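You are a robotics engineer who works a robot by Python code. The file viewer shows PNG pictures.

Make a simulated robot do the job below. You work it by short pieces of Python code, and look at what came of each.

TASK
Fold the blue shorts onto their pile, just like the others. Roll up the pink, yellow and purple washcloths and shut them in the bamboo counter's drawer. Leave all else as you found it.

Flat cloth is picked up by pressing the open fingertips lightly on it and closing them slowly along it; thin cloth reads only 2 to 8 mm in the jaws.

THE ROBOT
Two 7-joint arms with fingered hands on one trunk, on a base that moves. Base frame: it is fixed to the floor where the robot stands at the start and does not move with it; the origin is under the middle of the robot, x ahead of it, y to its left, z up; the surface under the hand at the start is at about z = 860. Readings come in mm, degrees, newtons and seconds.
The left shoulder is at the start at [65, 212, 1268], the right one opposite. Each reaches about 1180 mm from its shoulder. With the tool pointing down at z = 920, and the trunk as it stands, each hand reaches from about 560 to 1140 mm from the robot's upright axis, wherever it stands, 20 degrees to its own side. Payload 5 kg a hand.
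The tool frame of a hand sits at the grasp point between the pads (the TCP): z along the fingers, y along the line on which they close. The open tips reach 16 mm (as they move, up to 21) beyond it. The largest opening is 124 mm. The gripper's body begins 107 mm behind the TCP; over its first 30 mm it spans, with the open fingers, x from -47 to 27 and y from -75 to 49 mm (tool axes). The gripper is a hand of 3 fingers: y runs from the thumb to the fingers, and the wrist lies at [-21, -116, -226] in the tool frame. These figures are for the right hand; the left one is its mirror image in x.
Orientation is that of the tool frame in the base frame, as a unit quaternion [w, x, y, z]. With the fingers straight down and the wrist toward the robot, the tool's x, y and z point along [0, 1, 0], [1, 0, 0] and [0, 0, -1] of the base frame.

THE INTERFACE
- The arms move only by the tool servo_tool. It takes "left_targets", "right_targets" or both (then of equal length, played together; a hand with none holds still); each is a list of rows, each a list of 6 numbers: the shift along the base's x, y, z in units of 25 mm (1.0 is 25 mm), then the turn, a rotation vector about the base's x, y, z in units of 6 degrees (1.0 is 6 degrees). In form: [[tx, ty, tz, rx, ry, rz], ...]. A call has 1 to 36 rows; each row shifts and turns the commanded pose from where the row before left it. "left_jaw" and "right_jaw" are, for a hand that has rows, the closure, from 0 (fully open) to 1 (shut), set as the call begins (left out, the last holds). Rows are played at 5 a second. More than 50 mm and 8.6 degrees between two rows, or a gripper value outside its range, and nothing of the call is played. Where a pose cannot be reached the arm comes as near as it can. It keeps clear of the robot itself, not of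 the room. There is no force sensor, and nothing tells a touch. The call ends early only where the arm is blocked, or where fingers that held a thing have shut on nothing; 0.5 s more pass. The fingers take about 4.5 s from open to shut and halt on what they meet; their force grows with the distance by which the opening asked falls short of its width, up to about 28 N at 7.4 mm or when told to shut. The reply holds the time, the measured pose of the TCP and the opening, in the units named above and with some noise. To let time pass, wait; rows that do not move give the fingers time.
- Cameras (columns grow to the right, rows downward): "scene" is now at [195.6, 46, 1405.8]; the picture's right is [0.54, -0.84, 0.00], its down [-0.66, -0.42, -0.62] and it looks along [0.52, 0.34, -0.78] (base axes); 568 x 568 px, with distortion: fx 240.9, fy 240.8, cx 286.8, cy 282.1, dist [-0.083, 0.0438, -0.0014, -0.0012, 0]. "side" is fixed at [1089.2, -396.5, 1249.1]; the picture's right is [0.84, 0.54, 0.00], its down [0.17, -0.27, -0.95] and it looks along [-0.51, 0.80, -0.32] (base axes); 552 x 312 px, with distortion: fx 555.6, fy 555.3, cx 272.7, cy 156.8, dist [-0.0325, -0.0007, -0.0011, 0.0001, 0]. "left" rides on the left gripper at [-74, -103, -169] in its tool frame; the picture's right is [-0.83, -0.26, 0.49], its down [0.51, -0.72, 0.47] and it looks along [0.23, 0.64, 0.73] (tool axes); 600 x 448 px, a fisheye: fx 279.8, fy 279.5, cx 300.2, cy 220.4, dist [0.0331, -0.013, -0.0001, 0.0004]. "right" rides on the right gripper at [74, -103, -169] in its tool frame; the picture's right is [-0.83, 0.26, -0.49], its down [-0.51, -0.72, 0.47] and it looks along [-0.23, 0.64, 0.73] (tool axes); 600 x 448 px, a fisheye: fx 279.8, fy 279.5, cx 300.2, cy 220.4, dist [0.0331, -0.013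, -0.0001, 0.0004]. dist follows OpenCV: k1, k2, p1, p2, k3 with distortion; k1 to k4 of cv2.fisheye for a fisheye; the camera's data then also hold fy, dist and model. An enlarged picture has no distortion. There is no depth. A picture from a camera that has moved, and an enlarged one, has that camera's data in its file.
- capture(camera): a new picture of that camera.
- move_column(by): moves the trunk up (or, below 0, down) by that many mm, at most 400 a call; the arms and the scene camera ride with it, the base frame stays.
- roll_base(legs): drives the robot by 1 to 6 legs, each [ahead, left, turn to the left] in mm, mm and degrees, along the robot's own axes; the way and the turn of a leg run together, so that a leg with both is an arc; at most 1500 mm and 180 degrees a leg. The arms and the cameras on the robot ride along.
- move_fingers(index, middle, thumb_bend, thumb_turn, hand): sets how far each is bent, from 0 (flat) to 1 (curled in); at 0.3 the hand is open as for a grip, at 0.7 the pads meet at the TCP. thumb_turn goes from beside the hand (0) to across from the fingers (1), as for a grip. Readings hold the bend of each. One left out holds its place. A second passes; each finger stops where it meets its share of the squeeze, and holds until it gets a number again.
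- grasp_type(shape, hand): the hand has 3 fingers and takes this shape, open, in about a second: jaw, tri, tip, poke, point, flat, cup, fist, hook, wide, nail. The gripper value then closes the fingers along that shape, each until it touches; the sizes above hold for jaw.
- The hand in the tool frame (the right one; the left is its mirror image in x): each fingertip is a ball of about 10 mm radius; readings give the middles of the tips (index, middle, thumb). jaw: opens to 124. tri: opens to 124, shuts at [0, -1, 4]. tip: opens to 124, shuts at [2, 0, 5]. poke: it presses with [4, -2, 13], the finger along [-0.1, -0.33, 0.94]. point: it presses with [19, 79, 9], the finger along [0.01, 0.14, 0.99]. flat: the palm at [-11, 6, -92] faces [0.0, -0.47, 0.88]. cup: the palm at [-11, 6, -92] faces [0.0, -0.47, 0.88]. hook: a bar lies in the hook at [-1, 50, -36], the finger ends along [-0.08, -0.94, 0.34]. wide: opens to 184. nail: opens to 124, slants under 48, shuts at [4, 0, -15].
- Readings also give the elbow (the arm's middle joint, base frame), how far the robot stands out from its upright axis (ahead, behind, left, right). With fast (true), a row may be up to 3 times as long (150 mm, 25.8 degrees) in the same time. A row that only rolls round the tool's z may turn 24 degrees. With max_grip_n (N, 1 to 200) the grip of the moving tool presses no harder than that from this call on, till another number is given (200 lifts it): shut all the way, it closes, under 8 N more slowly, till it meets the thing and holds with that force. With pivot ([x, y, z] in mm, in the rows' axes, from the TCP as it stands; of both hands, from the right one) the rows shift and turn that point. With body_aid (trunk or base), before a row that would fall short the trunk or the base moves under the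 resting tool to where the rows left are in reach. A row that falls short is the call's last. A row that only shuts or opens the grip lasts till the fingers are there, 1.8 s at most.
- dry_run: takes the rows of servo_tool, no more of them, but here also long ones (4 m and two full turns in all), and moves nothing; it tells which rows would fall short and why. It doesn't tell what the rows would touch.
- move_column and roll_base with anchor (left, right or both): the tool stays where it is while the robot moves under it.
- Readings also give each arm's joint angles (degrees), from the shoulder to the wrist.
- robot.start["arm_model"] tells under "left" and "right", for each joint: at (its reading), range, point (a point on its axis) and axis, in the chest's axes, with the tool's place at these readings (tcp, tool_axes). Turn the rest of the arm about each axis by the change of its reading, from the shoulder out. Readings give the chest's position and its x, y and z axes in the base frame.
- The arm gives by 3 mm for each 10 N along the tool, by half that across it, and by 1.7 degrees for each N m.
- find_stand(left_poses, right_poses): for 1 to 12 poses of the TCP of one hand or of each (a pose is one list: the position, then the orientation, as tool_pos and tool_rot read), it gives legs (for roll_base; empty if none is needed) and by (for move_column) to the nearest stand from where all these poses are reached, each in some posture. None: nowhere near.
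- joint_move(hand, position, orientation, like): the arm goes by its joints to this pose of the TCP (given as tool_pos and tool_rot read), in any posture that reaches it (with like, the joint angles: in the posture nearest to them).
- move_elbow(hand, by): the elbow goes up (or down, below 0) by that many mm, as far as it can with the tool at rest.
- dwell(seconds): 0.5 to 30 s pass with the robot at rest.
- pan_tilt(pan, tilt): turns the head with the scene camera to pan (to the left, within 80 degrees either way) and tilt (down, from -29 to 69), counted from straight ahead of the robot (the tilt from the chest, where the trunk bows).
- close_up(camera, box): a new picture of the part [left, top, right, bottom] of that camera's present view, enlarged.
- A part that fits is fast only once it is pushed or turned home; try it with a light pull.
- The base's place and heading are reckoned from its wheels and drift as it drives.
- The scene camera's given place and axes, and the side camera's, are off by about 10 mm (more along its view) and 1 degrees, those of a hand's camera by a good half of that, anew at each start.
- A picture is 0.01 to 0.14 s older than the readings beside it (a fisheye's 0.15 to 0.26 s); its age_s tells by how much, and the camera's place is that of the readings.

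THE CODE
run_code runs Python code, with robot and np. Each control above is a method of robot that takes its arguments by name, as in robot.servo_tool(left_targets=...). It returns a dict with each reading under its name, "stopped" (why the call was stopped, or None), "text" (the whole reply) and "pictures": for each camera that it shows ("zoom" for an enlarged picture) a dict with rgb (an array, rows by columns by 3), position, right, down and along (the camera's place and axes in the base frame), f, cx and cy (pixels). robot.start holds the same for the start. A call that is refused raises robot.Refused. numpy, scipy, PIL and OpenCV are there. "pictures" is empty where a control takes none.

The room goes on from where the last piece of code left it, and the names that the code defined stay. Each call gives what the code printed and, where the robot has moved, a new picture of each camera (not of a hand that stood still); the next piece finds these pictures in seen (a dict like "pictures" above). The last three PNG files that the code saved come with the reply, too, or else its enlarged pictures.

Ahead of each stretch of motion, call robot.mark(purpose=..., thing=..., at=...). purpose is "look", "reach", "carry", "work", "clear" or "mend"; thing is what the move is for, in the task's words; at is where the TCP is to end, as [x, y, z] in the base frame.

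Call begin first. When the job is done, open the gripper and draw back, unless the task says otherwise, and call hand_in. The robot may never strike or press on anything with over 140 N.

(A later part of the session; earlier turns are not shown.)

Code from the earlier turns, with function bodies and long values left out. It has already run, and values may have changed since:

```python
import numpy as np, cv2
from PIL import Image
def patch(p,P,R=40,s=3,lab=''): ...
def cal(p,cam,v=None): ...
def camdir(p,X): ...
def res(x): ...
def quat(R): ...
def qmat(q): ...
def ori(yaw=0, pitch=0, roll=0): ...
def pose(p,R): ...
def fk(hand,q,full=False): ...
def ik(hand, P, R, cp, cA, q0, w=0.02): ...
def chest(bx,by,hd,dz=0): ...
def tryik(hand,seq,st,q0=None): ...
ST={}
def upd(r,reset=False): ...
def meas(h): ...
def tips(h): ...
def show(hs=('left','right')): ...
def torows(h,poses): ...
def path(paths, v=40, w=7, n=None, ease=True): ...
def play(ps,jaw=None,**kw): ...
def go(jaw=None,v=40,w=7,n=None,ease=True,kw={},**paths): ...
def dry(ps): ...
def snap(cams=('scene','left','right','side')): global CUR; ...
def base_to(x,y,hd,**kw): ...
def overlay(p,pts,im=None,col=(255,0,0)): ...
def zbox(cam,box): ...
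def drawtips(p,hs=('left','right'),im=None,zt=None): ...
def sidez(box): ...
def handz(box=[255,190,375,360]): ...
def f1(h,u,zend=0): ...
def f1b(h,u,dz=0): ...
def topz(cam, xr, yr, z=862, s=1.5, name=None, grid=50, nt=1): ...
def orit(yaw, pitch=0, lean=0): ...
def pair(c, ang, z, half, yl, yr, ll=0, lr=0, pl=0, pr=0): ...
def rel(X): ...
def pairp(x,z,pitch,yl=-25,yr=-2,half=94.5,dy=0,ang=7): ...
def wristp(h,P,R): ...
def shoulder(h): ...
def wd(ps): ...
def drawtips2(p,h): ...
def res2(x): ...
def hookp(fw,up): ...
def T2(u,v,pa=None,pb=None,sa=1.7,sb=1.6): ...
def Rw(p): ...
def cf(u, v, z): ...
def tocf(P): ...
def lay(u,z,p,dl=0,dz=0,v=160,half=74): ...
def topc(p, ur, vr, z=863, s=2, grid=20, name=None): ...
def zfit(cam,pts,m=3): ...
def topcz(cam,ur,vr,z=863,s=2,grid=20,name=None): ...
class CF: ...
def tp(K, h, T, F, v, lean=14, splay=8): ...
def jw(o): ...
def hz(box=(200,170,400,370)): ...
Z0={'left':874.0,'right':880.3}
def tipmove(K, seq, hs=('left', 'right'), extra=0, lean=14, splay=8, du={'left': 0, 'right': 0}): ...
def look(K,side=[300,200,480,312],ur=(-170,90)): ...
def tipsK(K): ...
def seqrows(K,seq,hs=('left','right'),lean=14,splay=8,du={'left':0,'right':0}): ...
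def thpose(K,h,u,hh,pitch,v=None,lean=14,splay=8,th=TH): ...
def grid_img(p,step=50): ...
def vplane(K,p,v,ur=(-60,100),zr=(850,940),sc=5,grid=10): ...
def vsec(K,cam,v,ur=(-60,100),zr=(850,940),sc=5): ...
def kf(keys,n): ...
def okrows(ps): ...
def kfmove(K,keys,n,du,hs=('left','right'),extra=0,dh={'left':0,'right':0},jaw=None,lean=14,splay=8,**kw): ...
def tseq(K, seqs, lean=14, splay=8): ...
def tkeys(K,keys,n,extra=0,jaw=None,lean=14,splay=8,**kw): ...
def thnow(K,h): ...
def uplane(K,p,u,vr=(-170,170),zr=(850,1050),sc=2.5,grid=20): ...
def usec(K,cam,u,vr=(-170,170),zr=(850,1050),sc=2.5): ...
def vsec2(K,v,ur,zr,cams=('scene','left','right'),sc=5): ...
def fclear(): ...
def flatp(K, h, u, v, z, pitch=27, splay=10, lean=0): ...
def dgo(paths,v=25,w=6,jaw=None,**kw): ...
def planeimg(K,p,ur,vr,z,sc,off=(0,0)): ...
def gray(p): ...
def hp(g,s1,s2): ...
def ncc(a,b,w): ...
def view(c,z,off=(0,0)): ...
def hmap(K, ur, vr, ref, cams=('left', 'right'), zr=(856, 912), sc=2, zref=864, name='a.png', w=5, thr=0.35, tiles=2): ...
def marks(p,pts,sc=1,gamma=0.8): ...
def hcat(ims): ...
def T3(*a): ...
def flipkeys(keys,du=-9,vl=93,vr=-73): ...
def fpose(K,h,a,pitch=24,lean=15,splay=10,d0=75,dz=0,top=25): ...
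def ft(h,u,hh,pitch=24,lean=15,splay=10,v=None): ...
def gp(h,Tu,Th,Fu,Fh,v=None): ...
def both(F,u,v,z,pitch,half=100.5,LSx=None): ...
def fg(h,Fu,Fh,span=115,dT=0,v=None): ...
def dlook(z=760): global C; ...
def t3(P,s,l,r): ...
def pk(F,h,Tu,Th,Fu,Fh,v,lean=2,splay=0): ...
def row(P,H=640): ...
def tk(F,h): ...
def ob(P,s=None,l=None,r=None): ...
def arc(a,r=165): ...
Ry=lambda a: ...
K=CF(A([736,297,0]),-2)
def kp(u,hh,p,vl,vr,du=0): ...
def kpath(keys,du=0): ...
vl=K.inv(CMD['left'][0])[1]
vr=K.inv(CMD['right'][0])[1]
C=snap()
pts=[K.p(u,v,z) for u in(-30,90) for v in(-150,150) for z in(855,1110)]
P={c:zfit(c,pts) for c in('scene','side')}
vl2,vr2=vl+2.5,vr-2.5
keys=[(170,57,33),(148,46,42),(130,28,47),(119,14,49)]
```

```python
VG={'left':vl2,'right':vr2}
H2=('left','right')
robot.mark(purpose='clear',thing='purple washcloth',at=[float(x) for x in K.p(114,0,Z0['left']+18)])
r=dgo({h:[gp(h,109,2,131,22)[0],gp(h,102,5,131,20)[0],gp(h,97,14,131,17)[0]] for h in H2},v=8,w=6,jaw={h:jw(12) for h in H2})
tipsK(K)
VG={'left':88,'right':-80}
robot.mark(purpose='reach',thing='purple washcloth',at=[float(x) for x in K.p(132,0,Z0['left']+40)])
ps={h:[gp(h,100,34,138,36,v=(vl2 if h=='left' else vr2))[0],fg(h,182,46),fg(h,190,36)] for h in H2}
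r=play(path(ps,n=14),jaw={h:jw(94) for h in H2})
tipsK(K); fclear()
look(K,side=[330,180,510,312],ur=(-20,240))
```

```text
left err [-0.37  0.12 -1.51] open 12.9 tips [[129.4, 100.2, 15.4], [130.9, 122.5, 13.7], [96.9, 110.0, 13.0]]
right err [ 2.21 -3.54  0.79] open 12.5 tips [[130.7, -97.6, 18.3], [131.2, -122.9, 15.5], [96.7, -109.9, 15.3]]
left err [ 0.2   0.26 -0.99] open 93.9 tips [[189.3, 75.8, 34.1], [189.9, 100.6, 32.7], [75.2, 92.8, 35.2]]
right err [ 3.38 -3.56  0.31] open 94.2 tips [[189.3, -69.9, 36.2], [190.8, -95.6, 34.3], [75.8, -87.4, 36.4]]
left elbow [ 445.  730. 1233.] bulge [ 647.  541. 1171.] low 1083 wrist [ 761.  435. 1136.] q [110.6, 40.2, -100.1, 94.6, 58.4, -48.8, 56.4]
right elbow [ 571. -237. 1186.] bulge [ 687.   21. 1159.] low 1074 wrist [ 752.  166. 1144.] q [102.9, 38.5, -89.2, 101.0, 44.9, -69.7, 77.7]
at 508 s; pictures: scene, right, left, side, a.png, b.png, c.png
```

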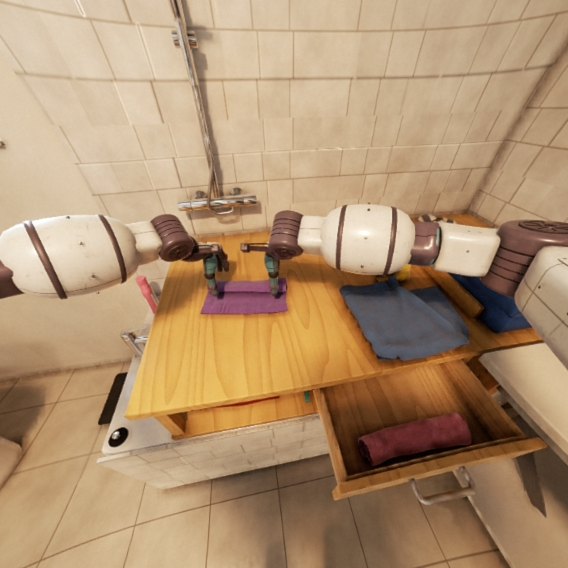

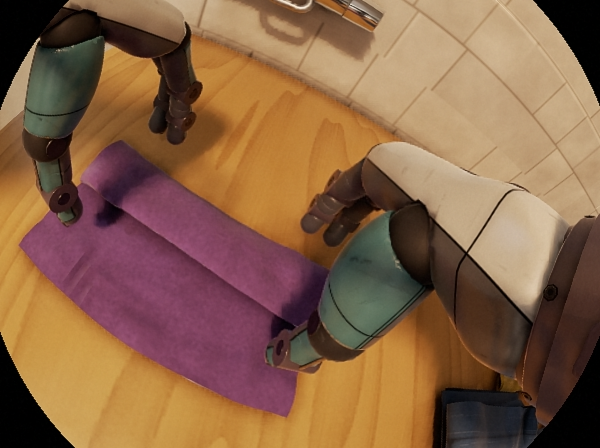

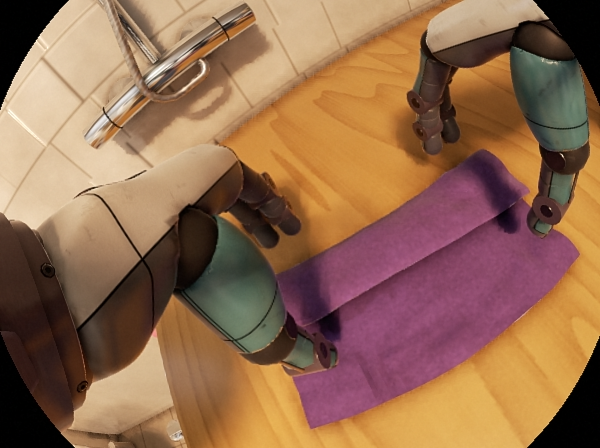

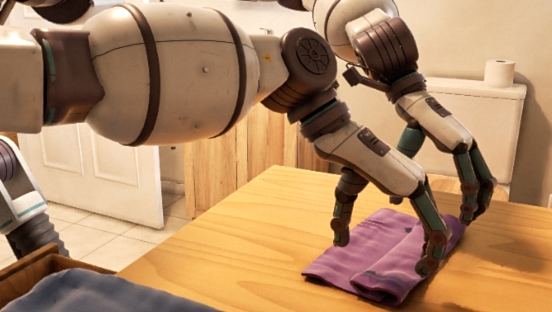

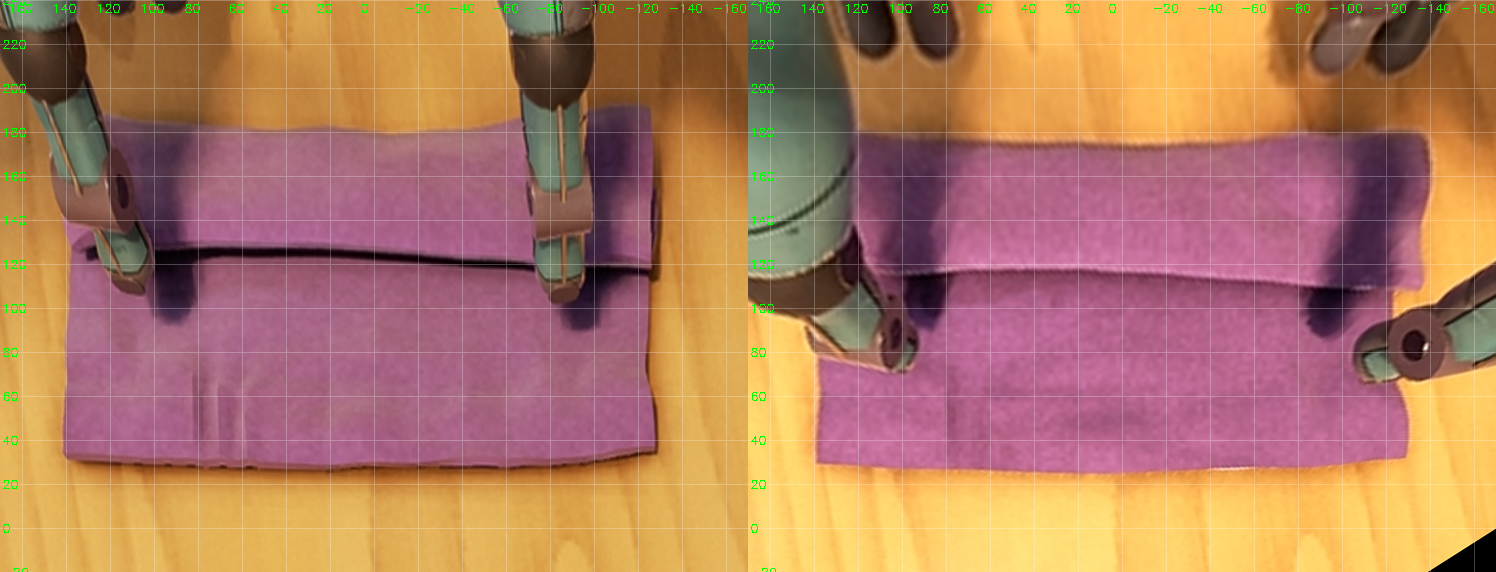

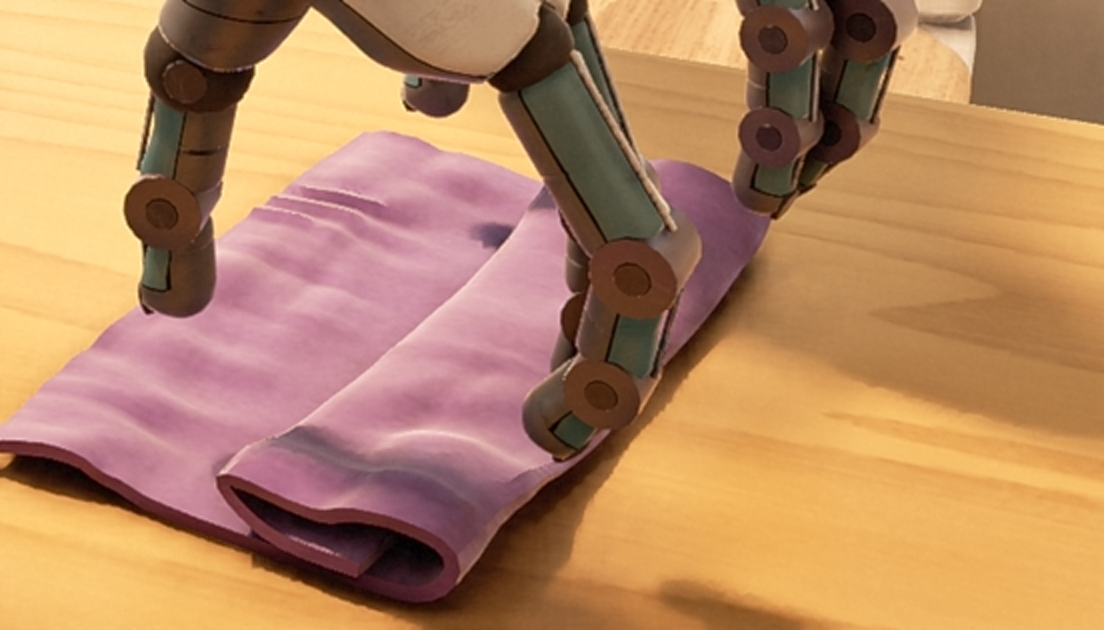

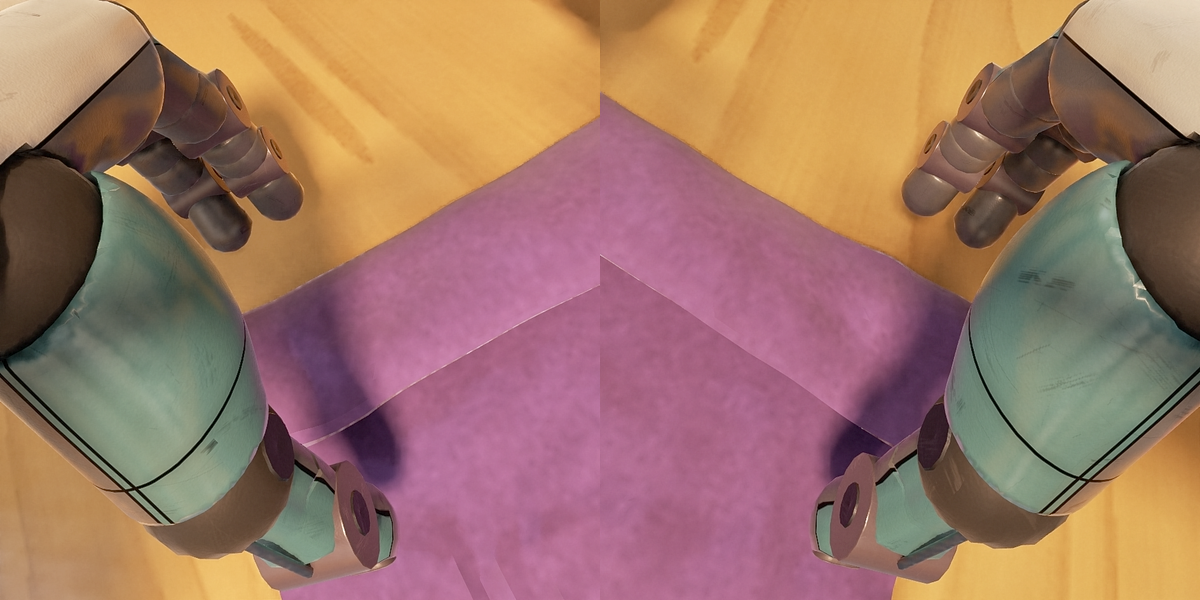

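```python
im=vsec(K,'side',-126,ur=(10,210),zr=(845,925),sc=6)
print(type(im))
Image.fromarray(im).save('a.png')
ims=[K.top(c,ur=(0,220),z=878,sc=2.0) for c in('left','right')]
Image.fromarray(np.hstack(ims)).save('b.png')
```

```text
<class 'numpy.ndarray'>
at 508 s; pictures: a.png, b.png
```

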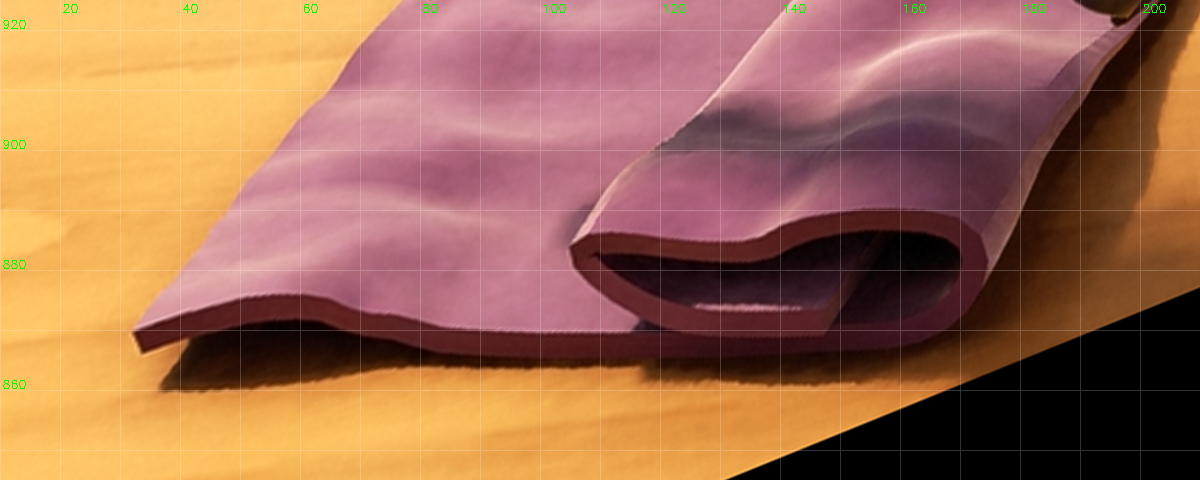

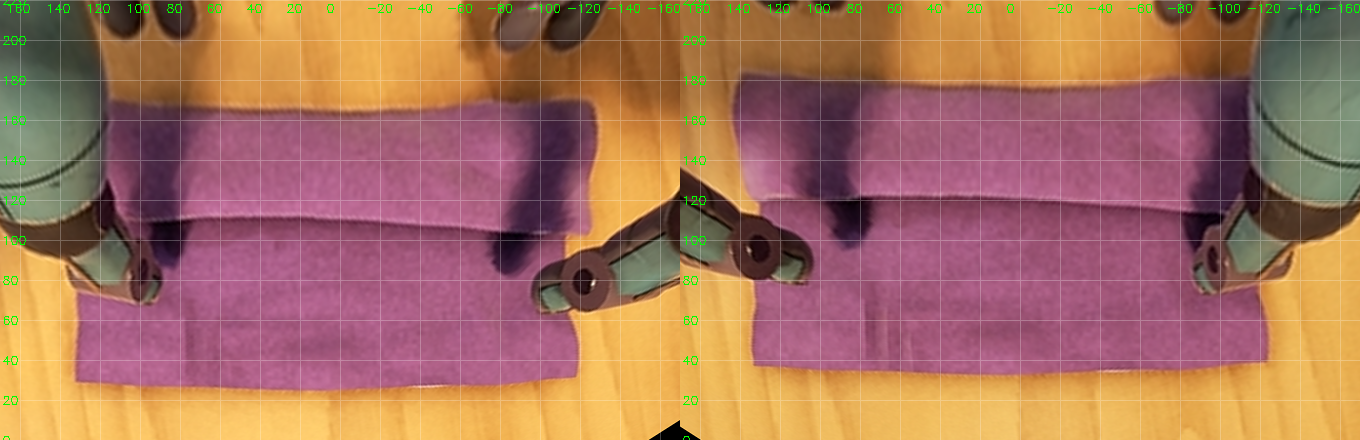

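```python
robot.mark(purpose='work',thing='purple washcloth',at=[float(x) for x in K.p(80,0,Z0['left']+20)])
rear=174
keys=[(rear+14,14),(rear+11,3),(rear,3),(rear-17,13),(rear-38,21)]
r=dgo({h:[fg(h,u,hh,dT=6) for u,hh in keys] for h in H2},v=9)
tipsK(K)
def sec(ur=(-10,200),vs=-126,top=True):
    global C
    C=snap()
    Image.fromarray(vsec(K,'side',vs,ur=ur,zr=(845,935),sc=6)).save('a.png')
    ims=[K.top(c,ur=ur,z=878,sc=2.0) for c in('left','right')]
    Image.fromarray(np.hstack(ims)).save('b.png')
sec()
```

```text
left err [-0.05  0.29 -0.76] open 93.9 tips [[134.9, 75.7, 19.3], [135.4, 100.5, 17.9], [21.1, 92.9, 26.5]]
right err [ 2.73 -3.14  0.84] open 94.2 tips [[134.5, -69.3, 21.9], [136.0, -95.0, 19.9], [21.2, -87.2, 27.9]]
at 511 s; pictures: scene, right, left, side, a.png, b.png
```

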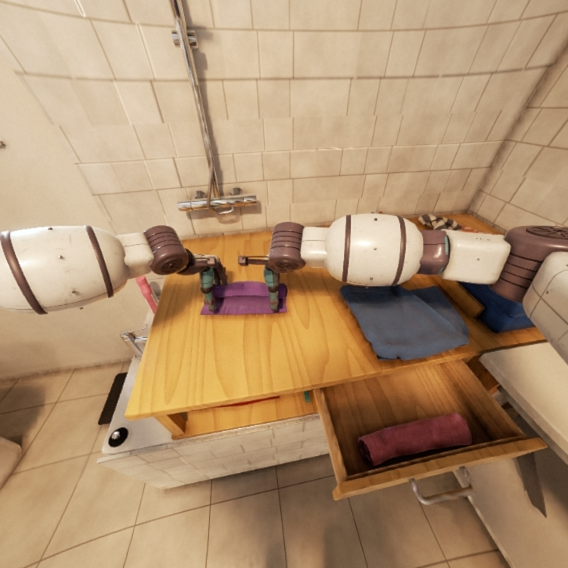

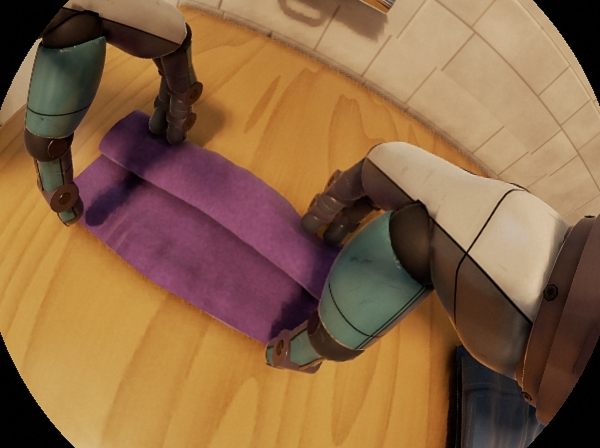

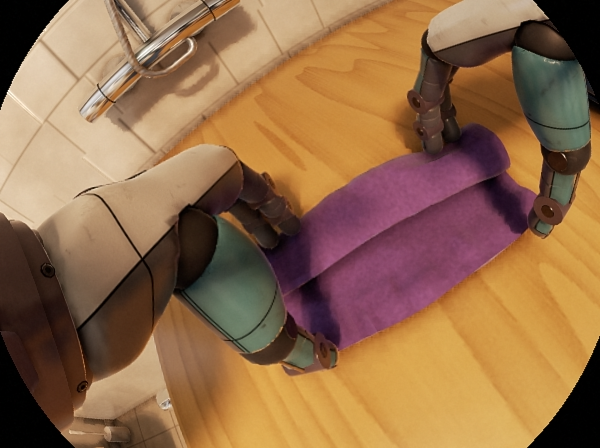

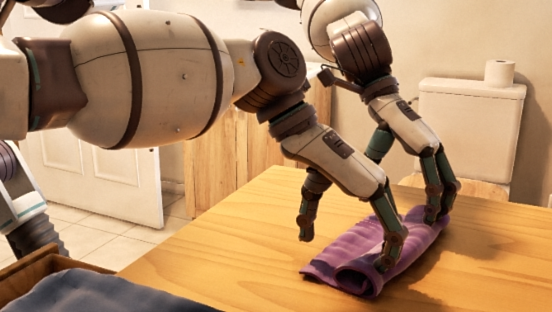

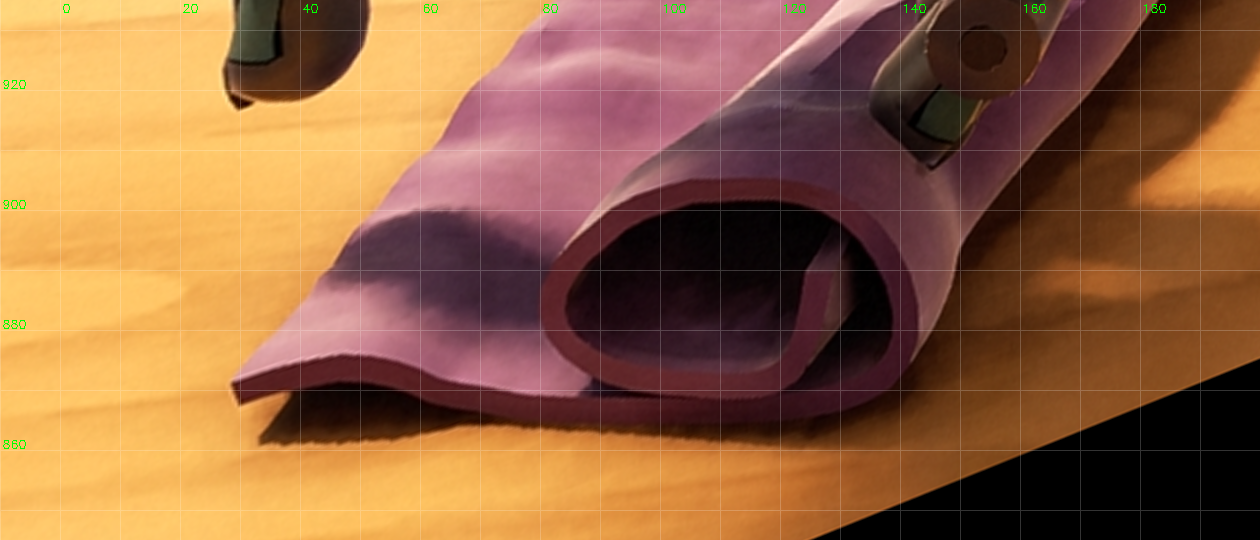

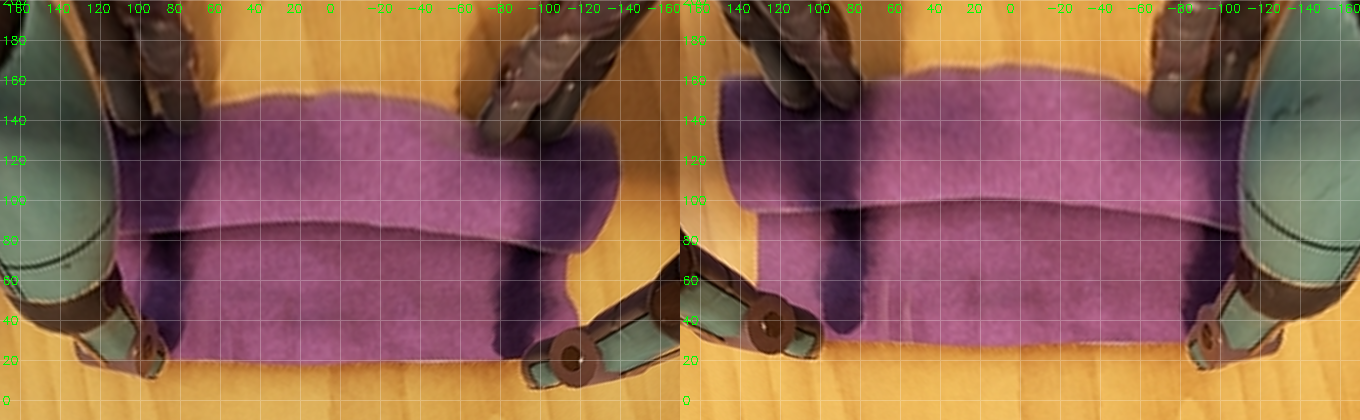

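```python
VG={'left':84,'right':-76}
keys=[(rear-52,23),(rear-72,23)]
r=dgo({h:[fg(h,u+(2 if h=='right' else -2),hh,dT=6) for u,hh in keys] for h in H2},v=9)
tipsK(K)
sec(ur=(-20,190))
```

```text
left err [-0.53 -0.07 -0.86] open 93.9 tips [[98.5, 71.3, 21.2], [100.3, 95.3, 19.9], [-15.4, 88.5, 28.4]]
right err [ 3.37 -4.25  0.44] open 94.2 tips [[103.2, -66.6, 23.5], [104.7, -92.3, 21.5], [-10.1, -84.1, 29.5]]
at 512 s; pictures: scene, right, left, side, a.png, b.png
```

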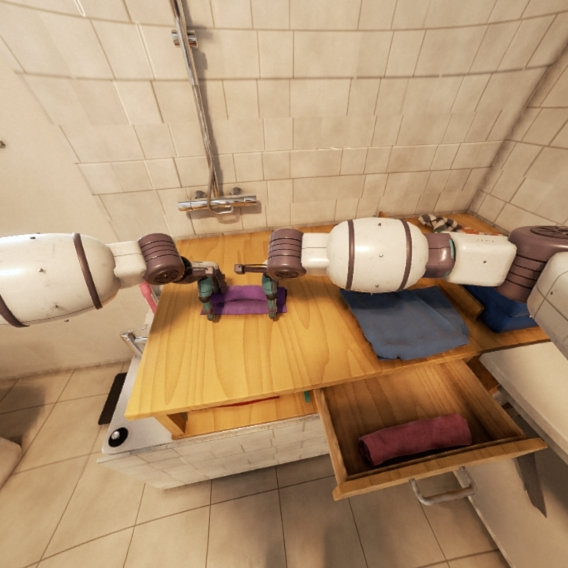

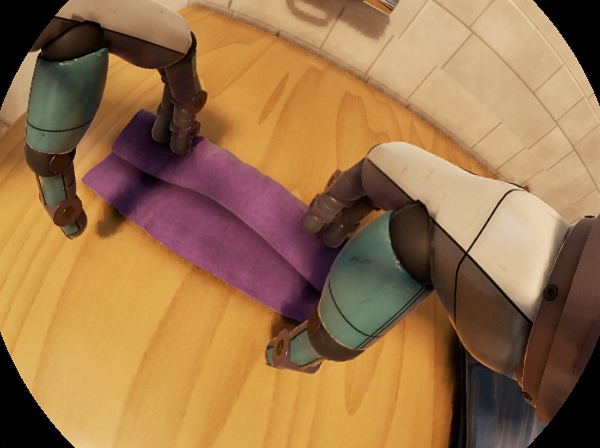

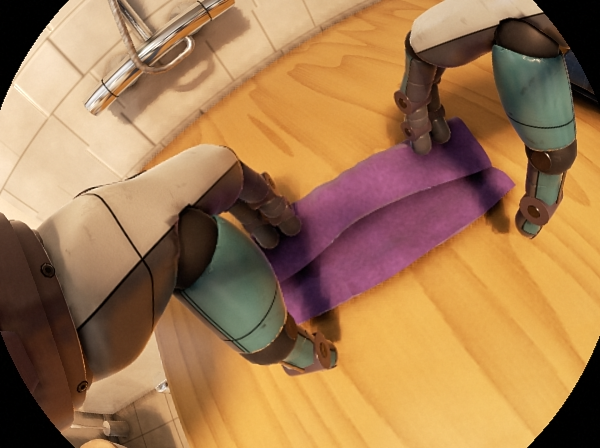

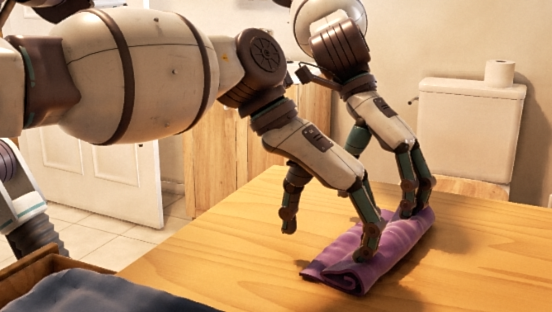

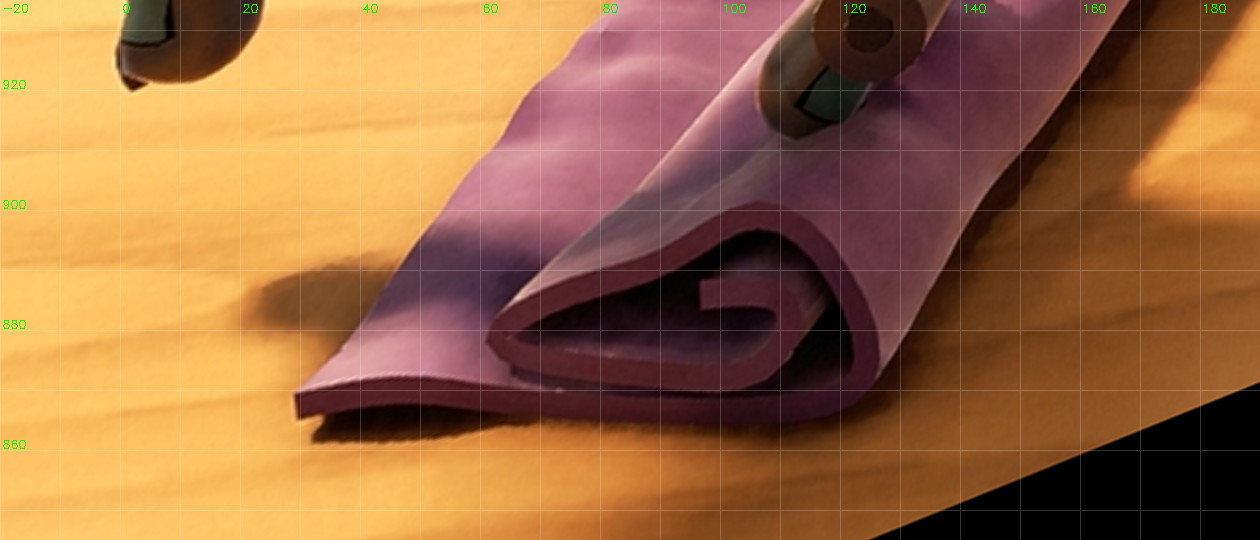

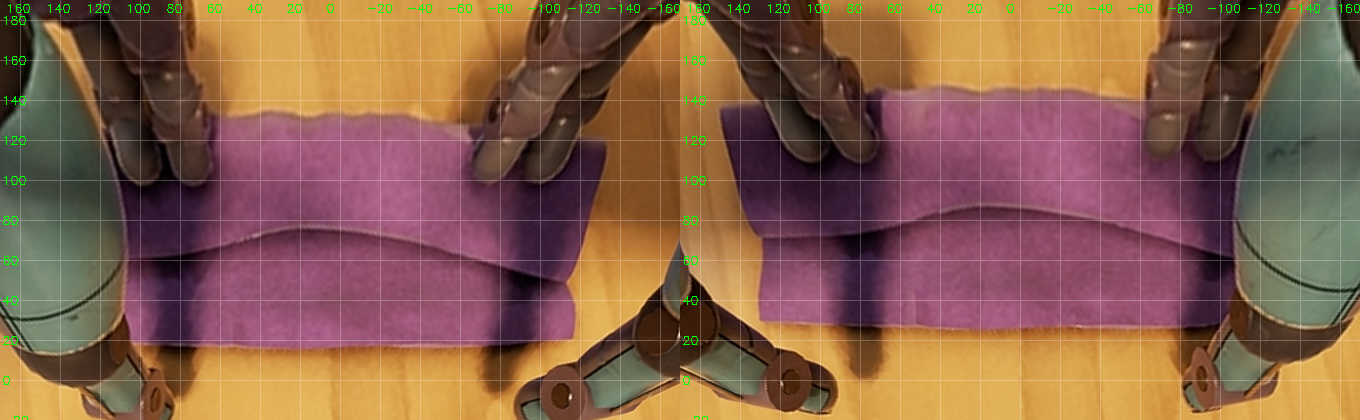

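```python
LS0=dict(lean=5,splay=4)
LS=dict(lean=9,splay=4)
VG={'left':72,'right':-64}
robot.mark(purpose='reach',thing='purple washcloth',at=[float(x) for x in K.p(100,0,Z0['left']+34)])
keys=[(104,42),(130,50),(156,36)]
r=dgo({h:[fg(h,u,hh,dT=6) for u,hh in keys] for h in H2},v=16)
tipsK(K)
sec(ur=(-20,190))
```

```text
left err [-0.29  0.08 -0.92] open 93.9 tips [[154.8, 59.7, 34.9], [156.5, 83.6, 32.0], [40.8, 76.4, 41.1]]
right err [ 2.9  -3.64  0.98] open 94.2 tips [[154.7, -53.8, 37.9], [156.2, -79.3, 34.2], [41.4, -71.8, 42.8]]
at 514 s; pictures: scene, right, left, side, a.png, b.png
```

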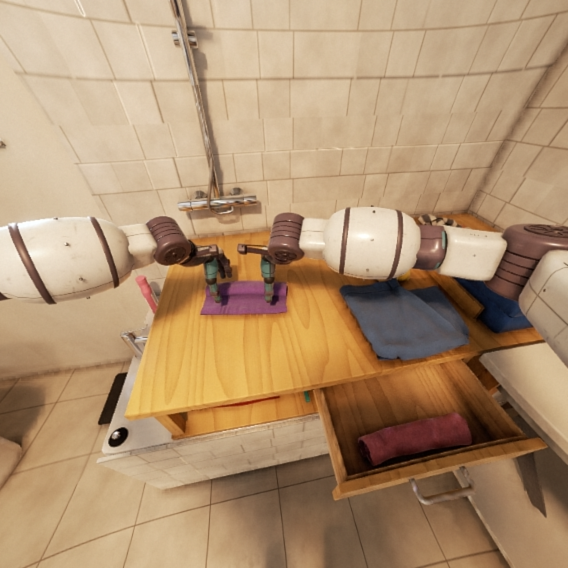

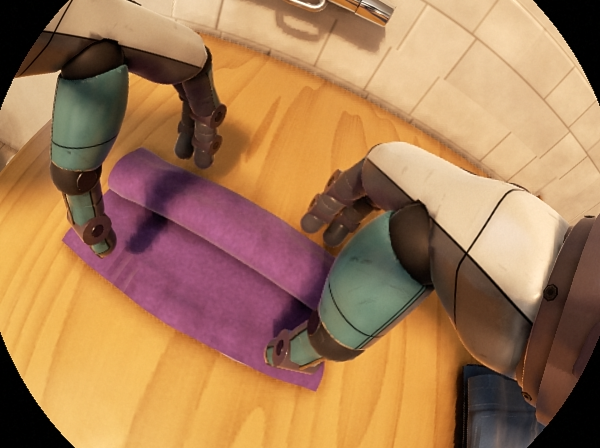

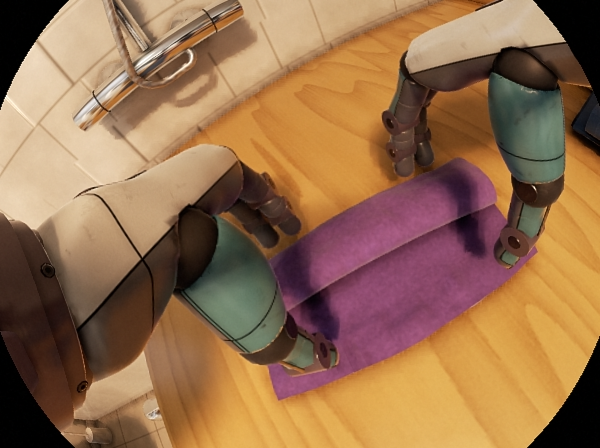

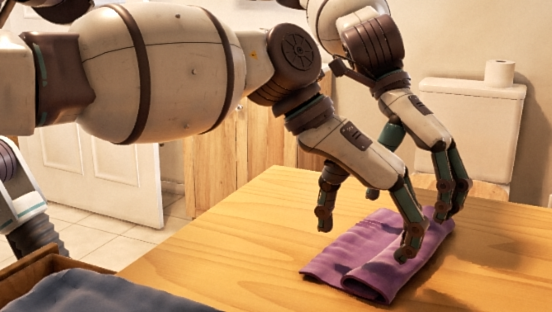

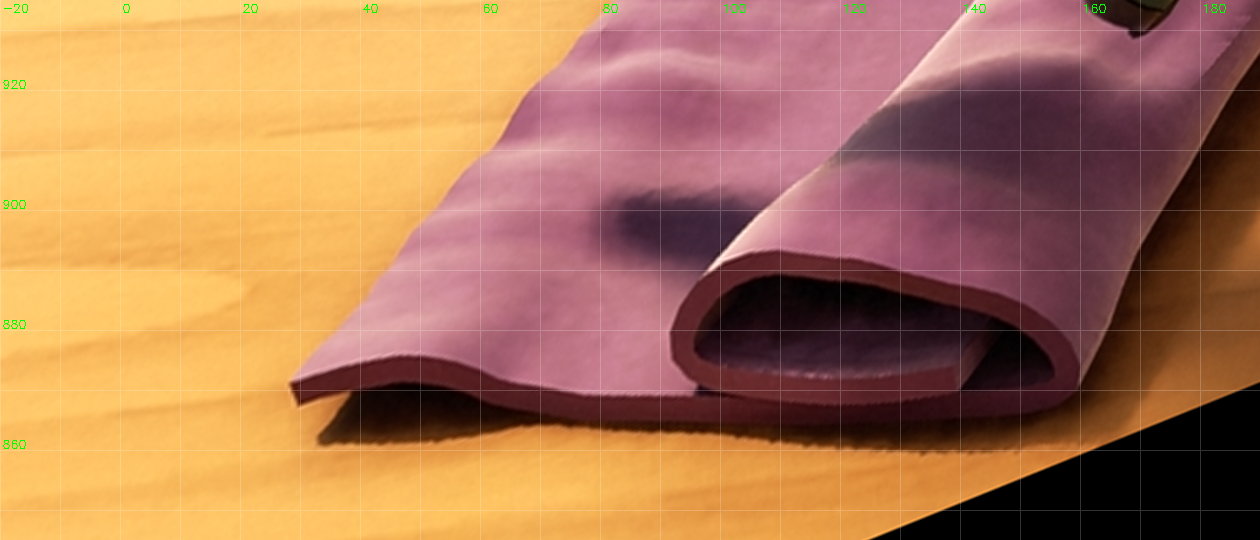

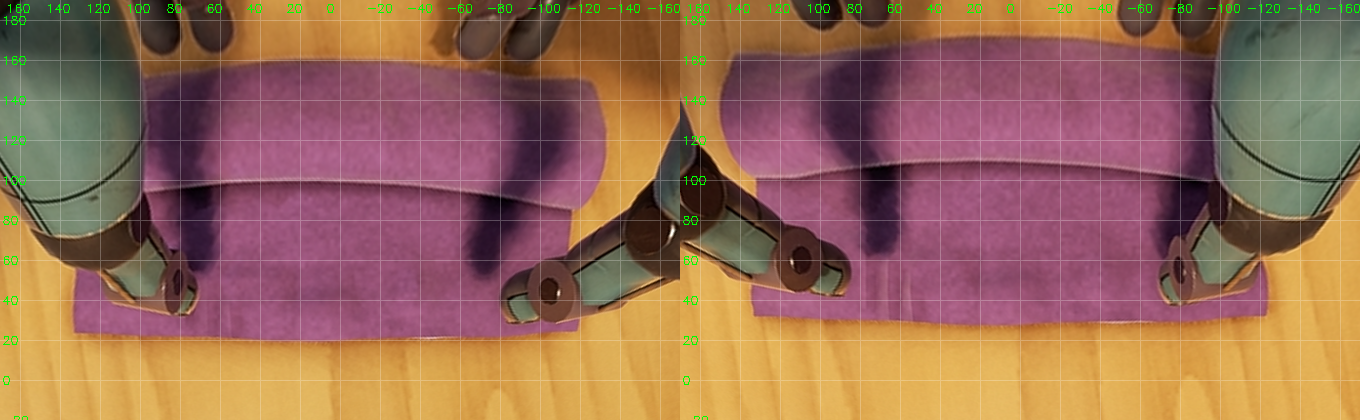

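```python
robot.mark(purpose='work',thing='purple washcloth',at=[float(x) for x in K.p(20,0,Z0['left']+22)])
RE={'left':158,'right':163}
keys=[(16,20),(13,4),(0,3),(-17,12),(-38,20),(-54,23),(-72,23),(-86,22)]
r=dgo({h:[fg(h,RE[h]+u,hh,dT=6) for u,hh in keys] for h in H2},v=9)
tipsK(K); fclear()
sec(ur=(-20,190))
```

```text
left err [-0.44  0.65 -1.02] open 93.9 tips [[70.5, 61.2, 22.2], [72.3, 84.1, 17.9], [-43.3, 77.0, 27.0]]
right err [ 3.25 -3.8   0.58] open 94.2 tips [[76.1, -54.0, 23.6], [77.5, -79.5, 19.9], [-37.2, -71.8, 28.3]]
left elbow [ 390.  779. 1226.] bulge [ 559.  560. 1163.] low 1075 wrist [ 655.  437. 1127.] q [109.0, 48.9, -100.5, 111.8, 53.8, -51.9, 66.3]
right elbow [ 553. -262. 1168.] bulge [ 616.   14. 1147.] low 1062 wrist [ 651.  169. 1135.] q [99.7, 41.8, -89.0, 115.9, 42.2, -74.5, 88.3]
at 518 s; pictures: scene, right, left, side, a.png, b.png
```

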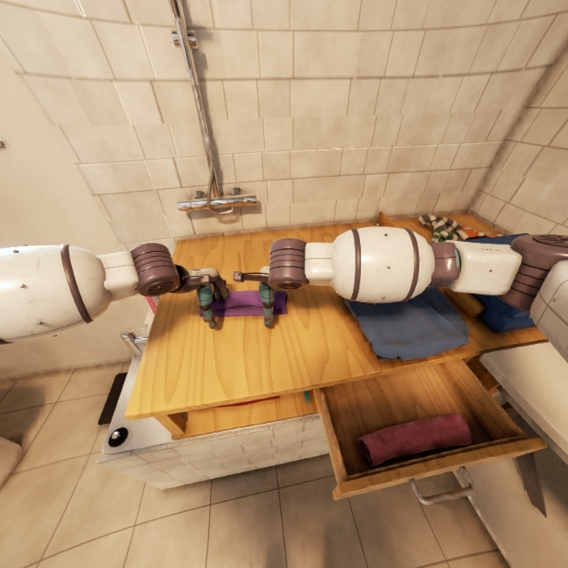

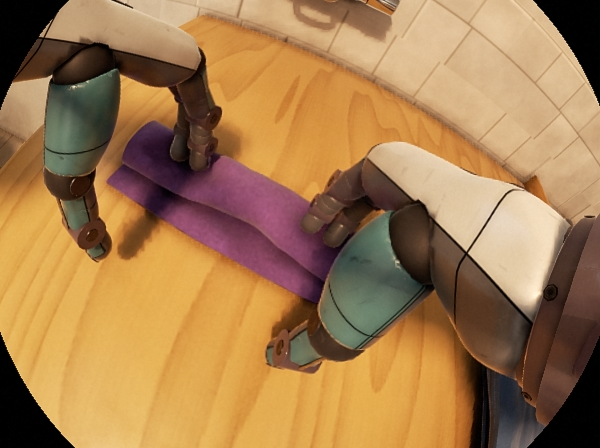

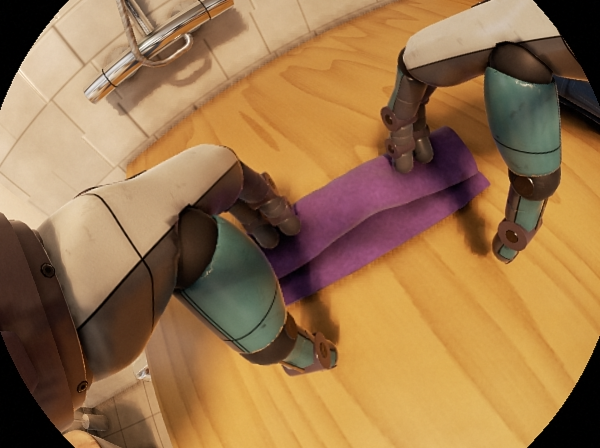

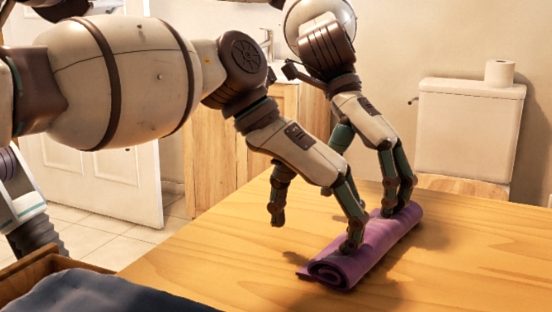

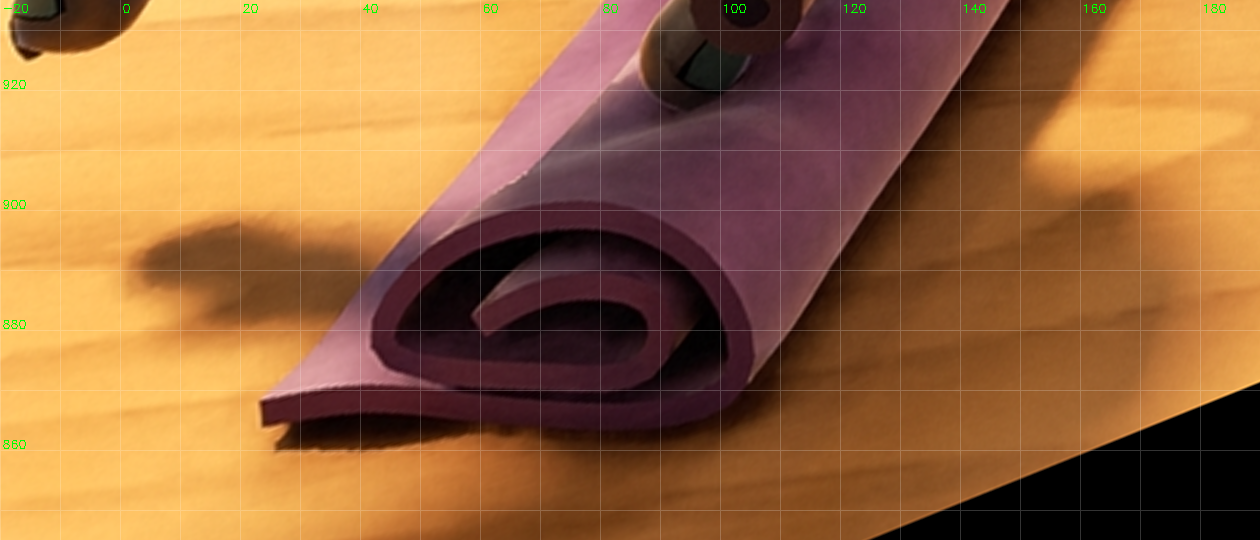

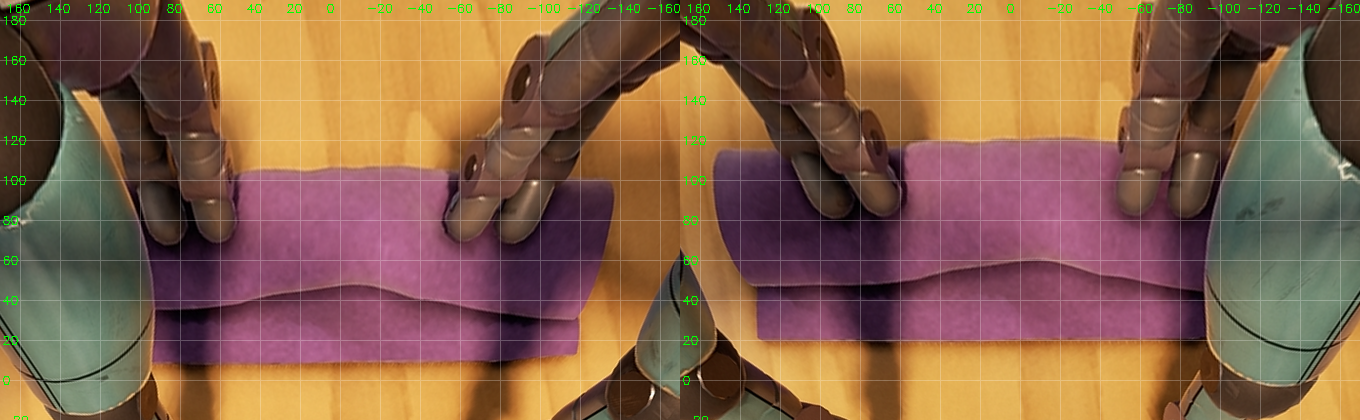

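```python
keys=[(-106,21),(-126,20)]
r=dgo({h:[fg(h,RE[h]+u,hh,dT=6) for u,hh in keys] for h in H2},v=9)
tipsK(K); fclear()
sec(ur=(-40,160))
```

```text
left err [-0.06  0.36 -0.42] open 93.9 tips [[30.9, 60.9, 20.8], [32.7, 83.9, 16.5], [-83.0, 76.7, 25.6]]
right err [ 2.43 -3.59  0.68] open 94.2 tips [[35.3, -53.8, 21.7], [36.7, -79.3, 18.0], [-78.1, -71.7, 26.4]]
left elbow [ 370.  794. 1227.] bulge [ 527.  566. 1162.] low 1074 wrist [ 615.  438. 1126.] q [109.0, 52.0, -101.5, 117.8, 50.7, -53.2, 69.8]
right elbow [ 549. -267. 1165.] bulge [ 588.   13. 1145.] low 1060 wrist [ 610.  170. 1133.] q [99.2, 42.5, -90.1, 121.4, 40.3, -77.3, 92.4]
at 520 s; pictures: scene, right, left, side, a.png, b.png
```

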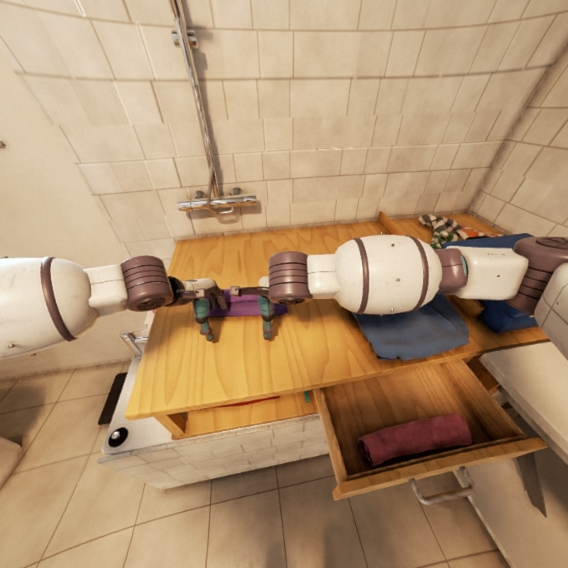

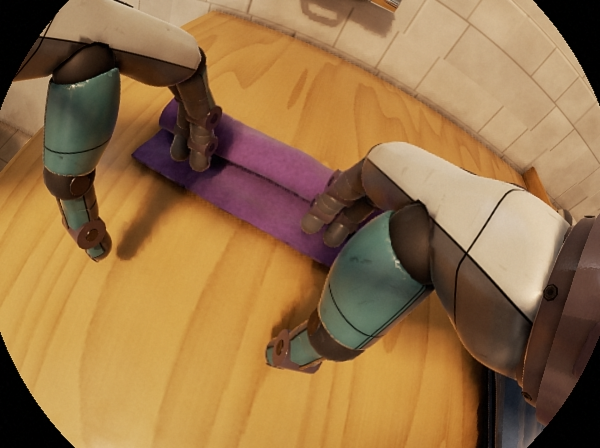

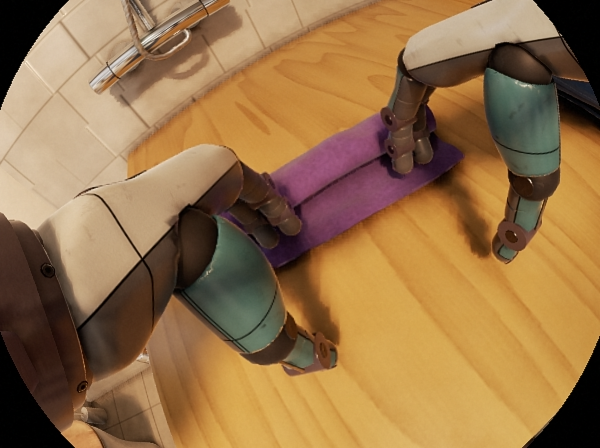

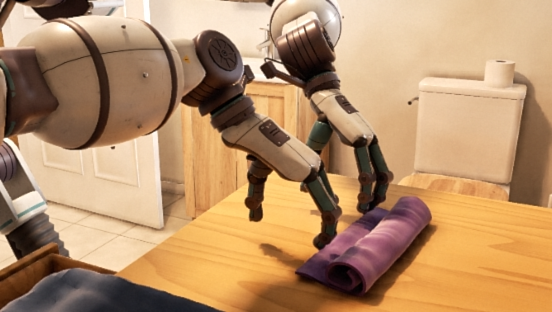

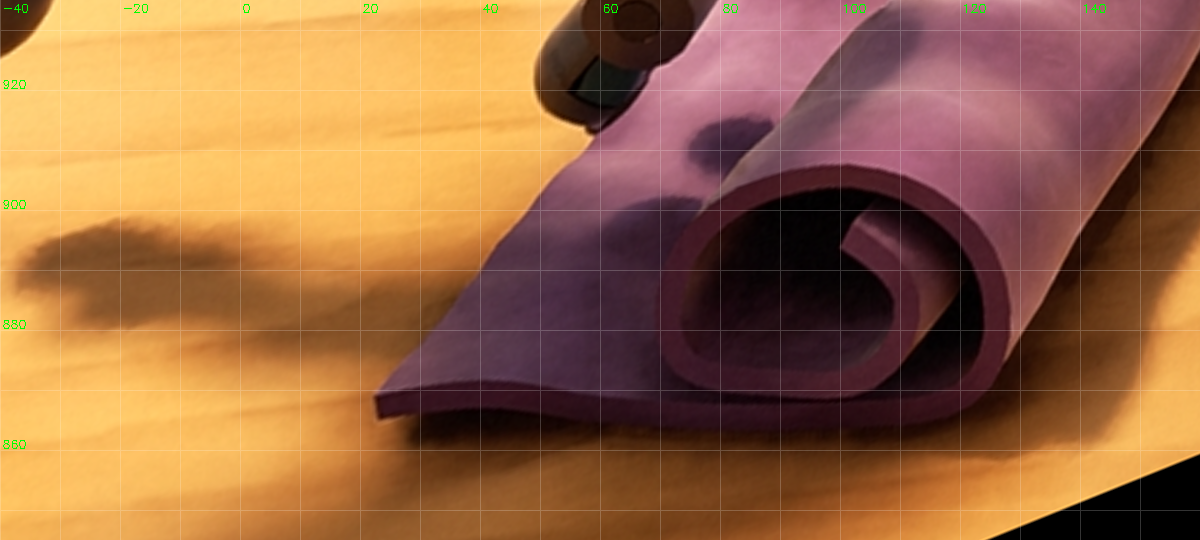

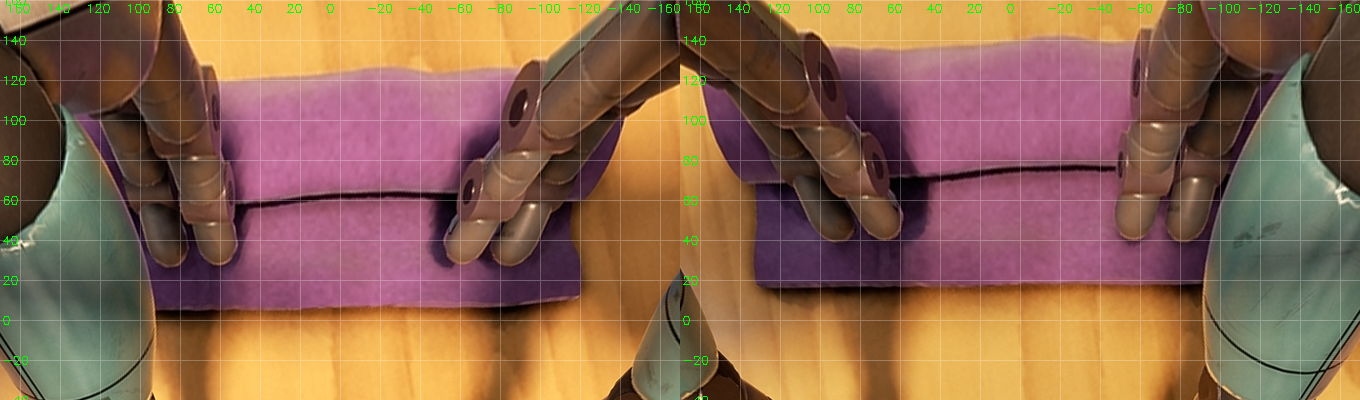

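```python
sec(ur=(-20,190))
```

```text
at 520 s; pictures: a.png, b.png
```

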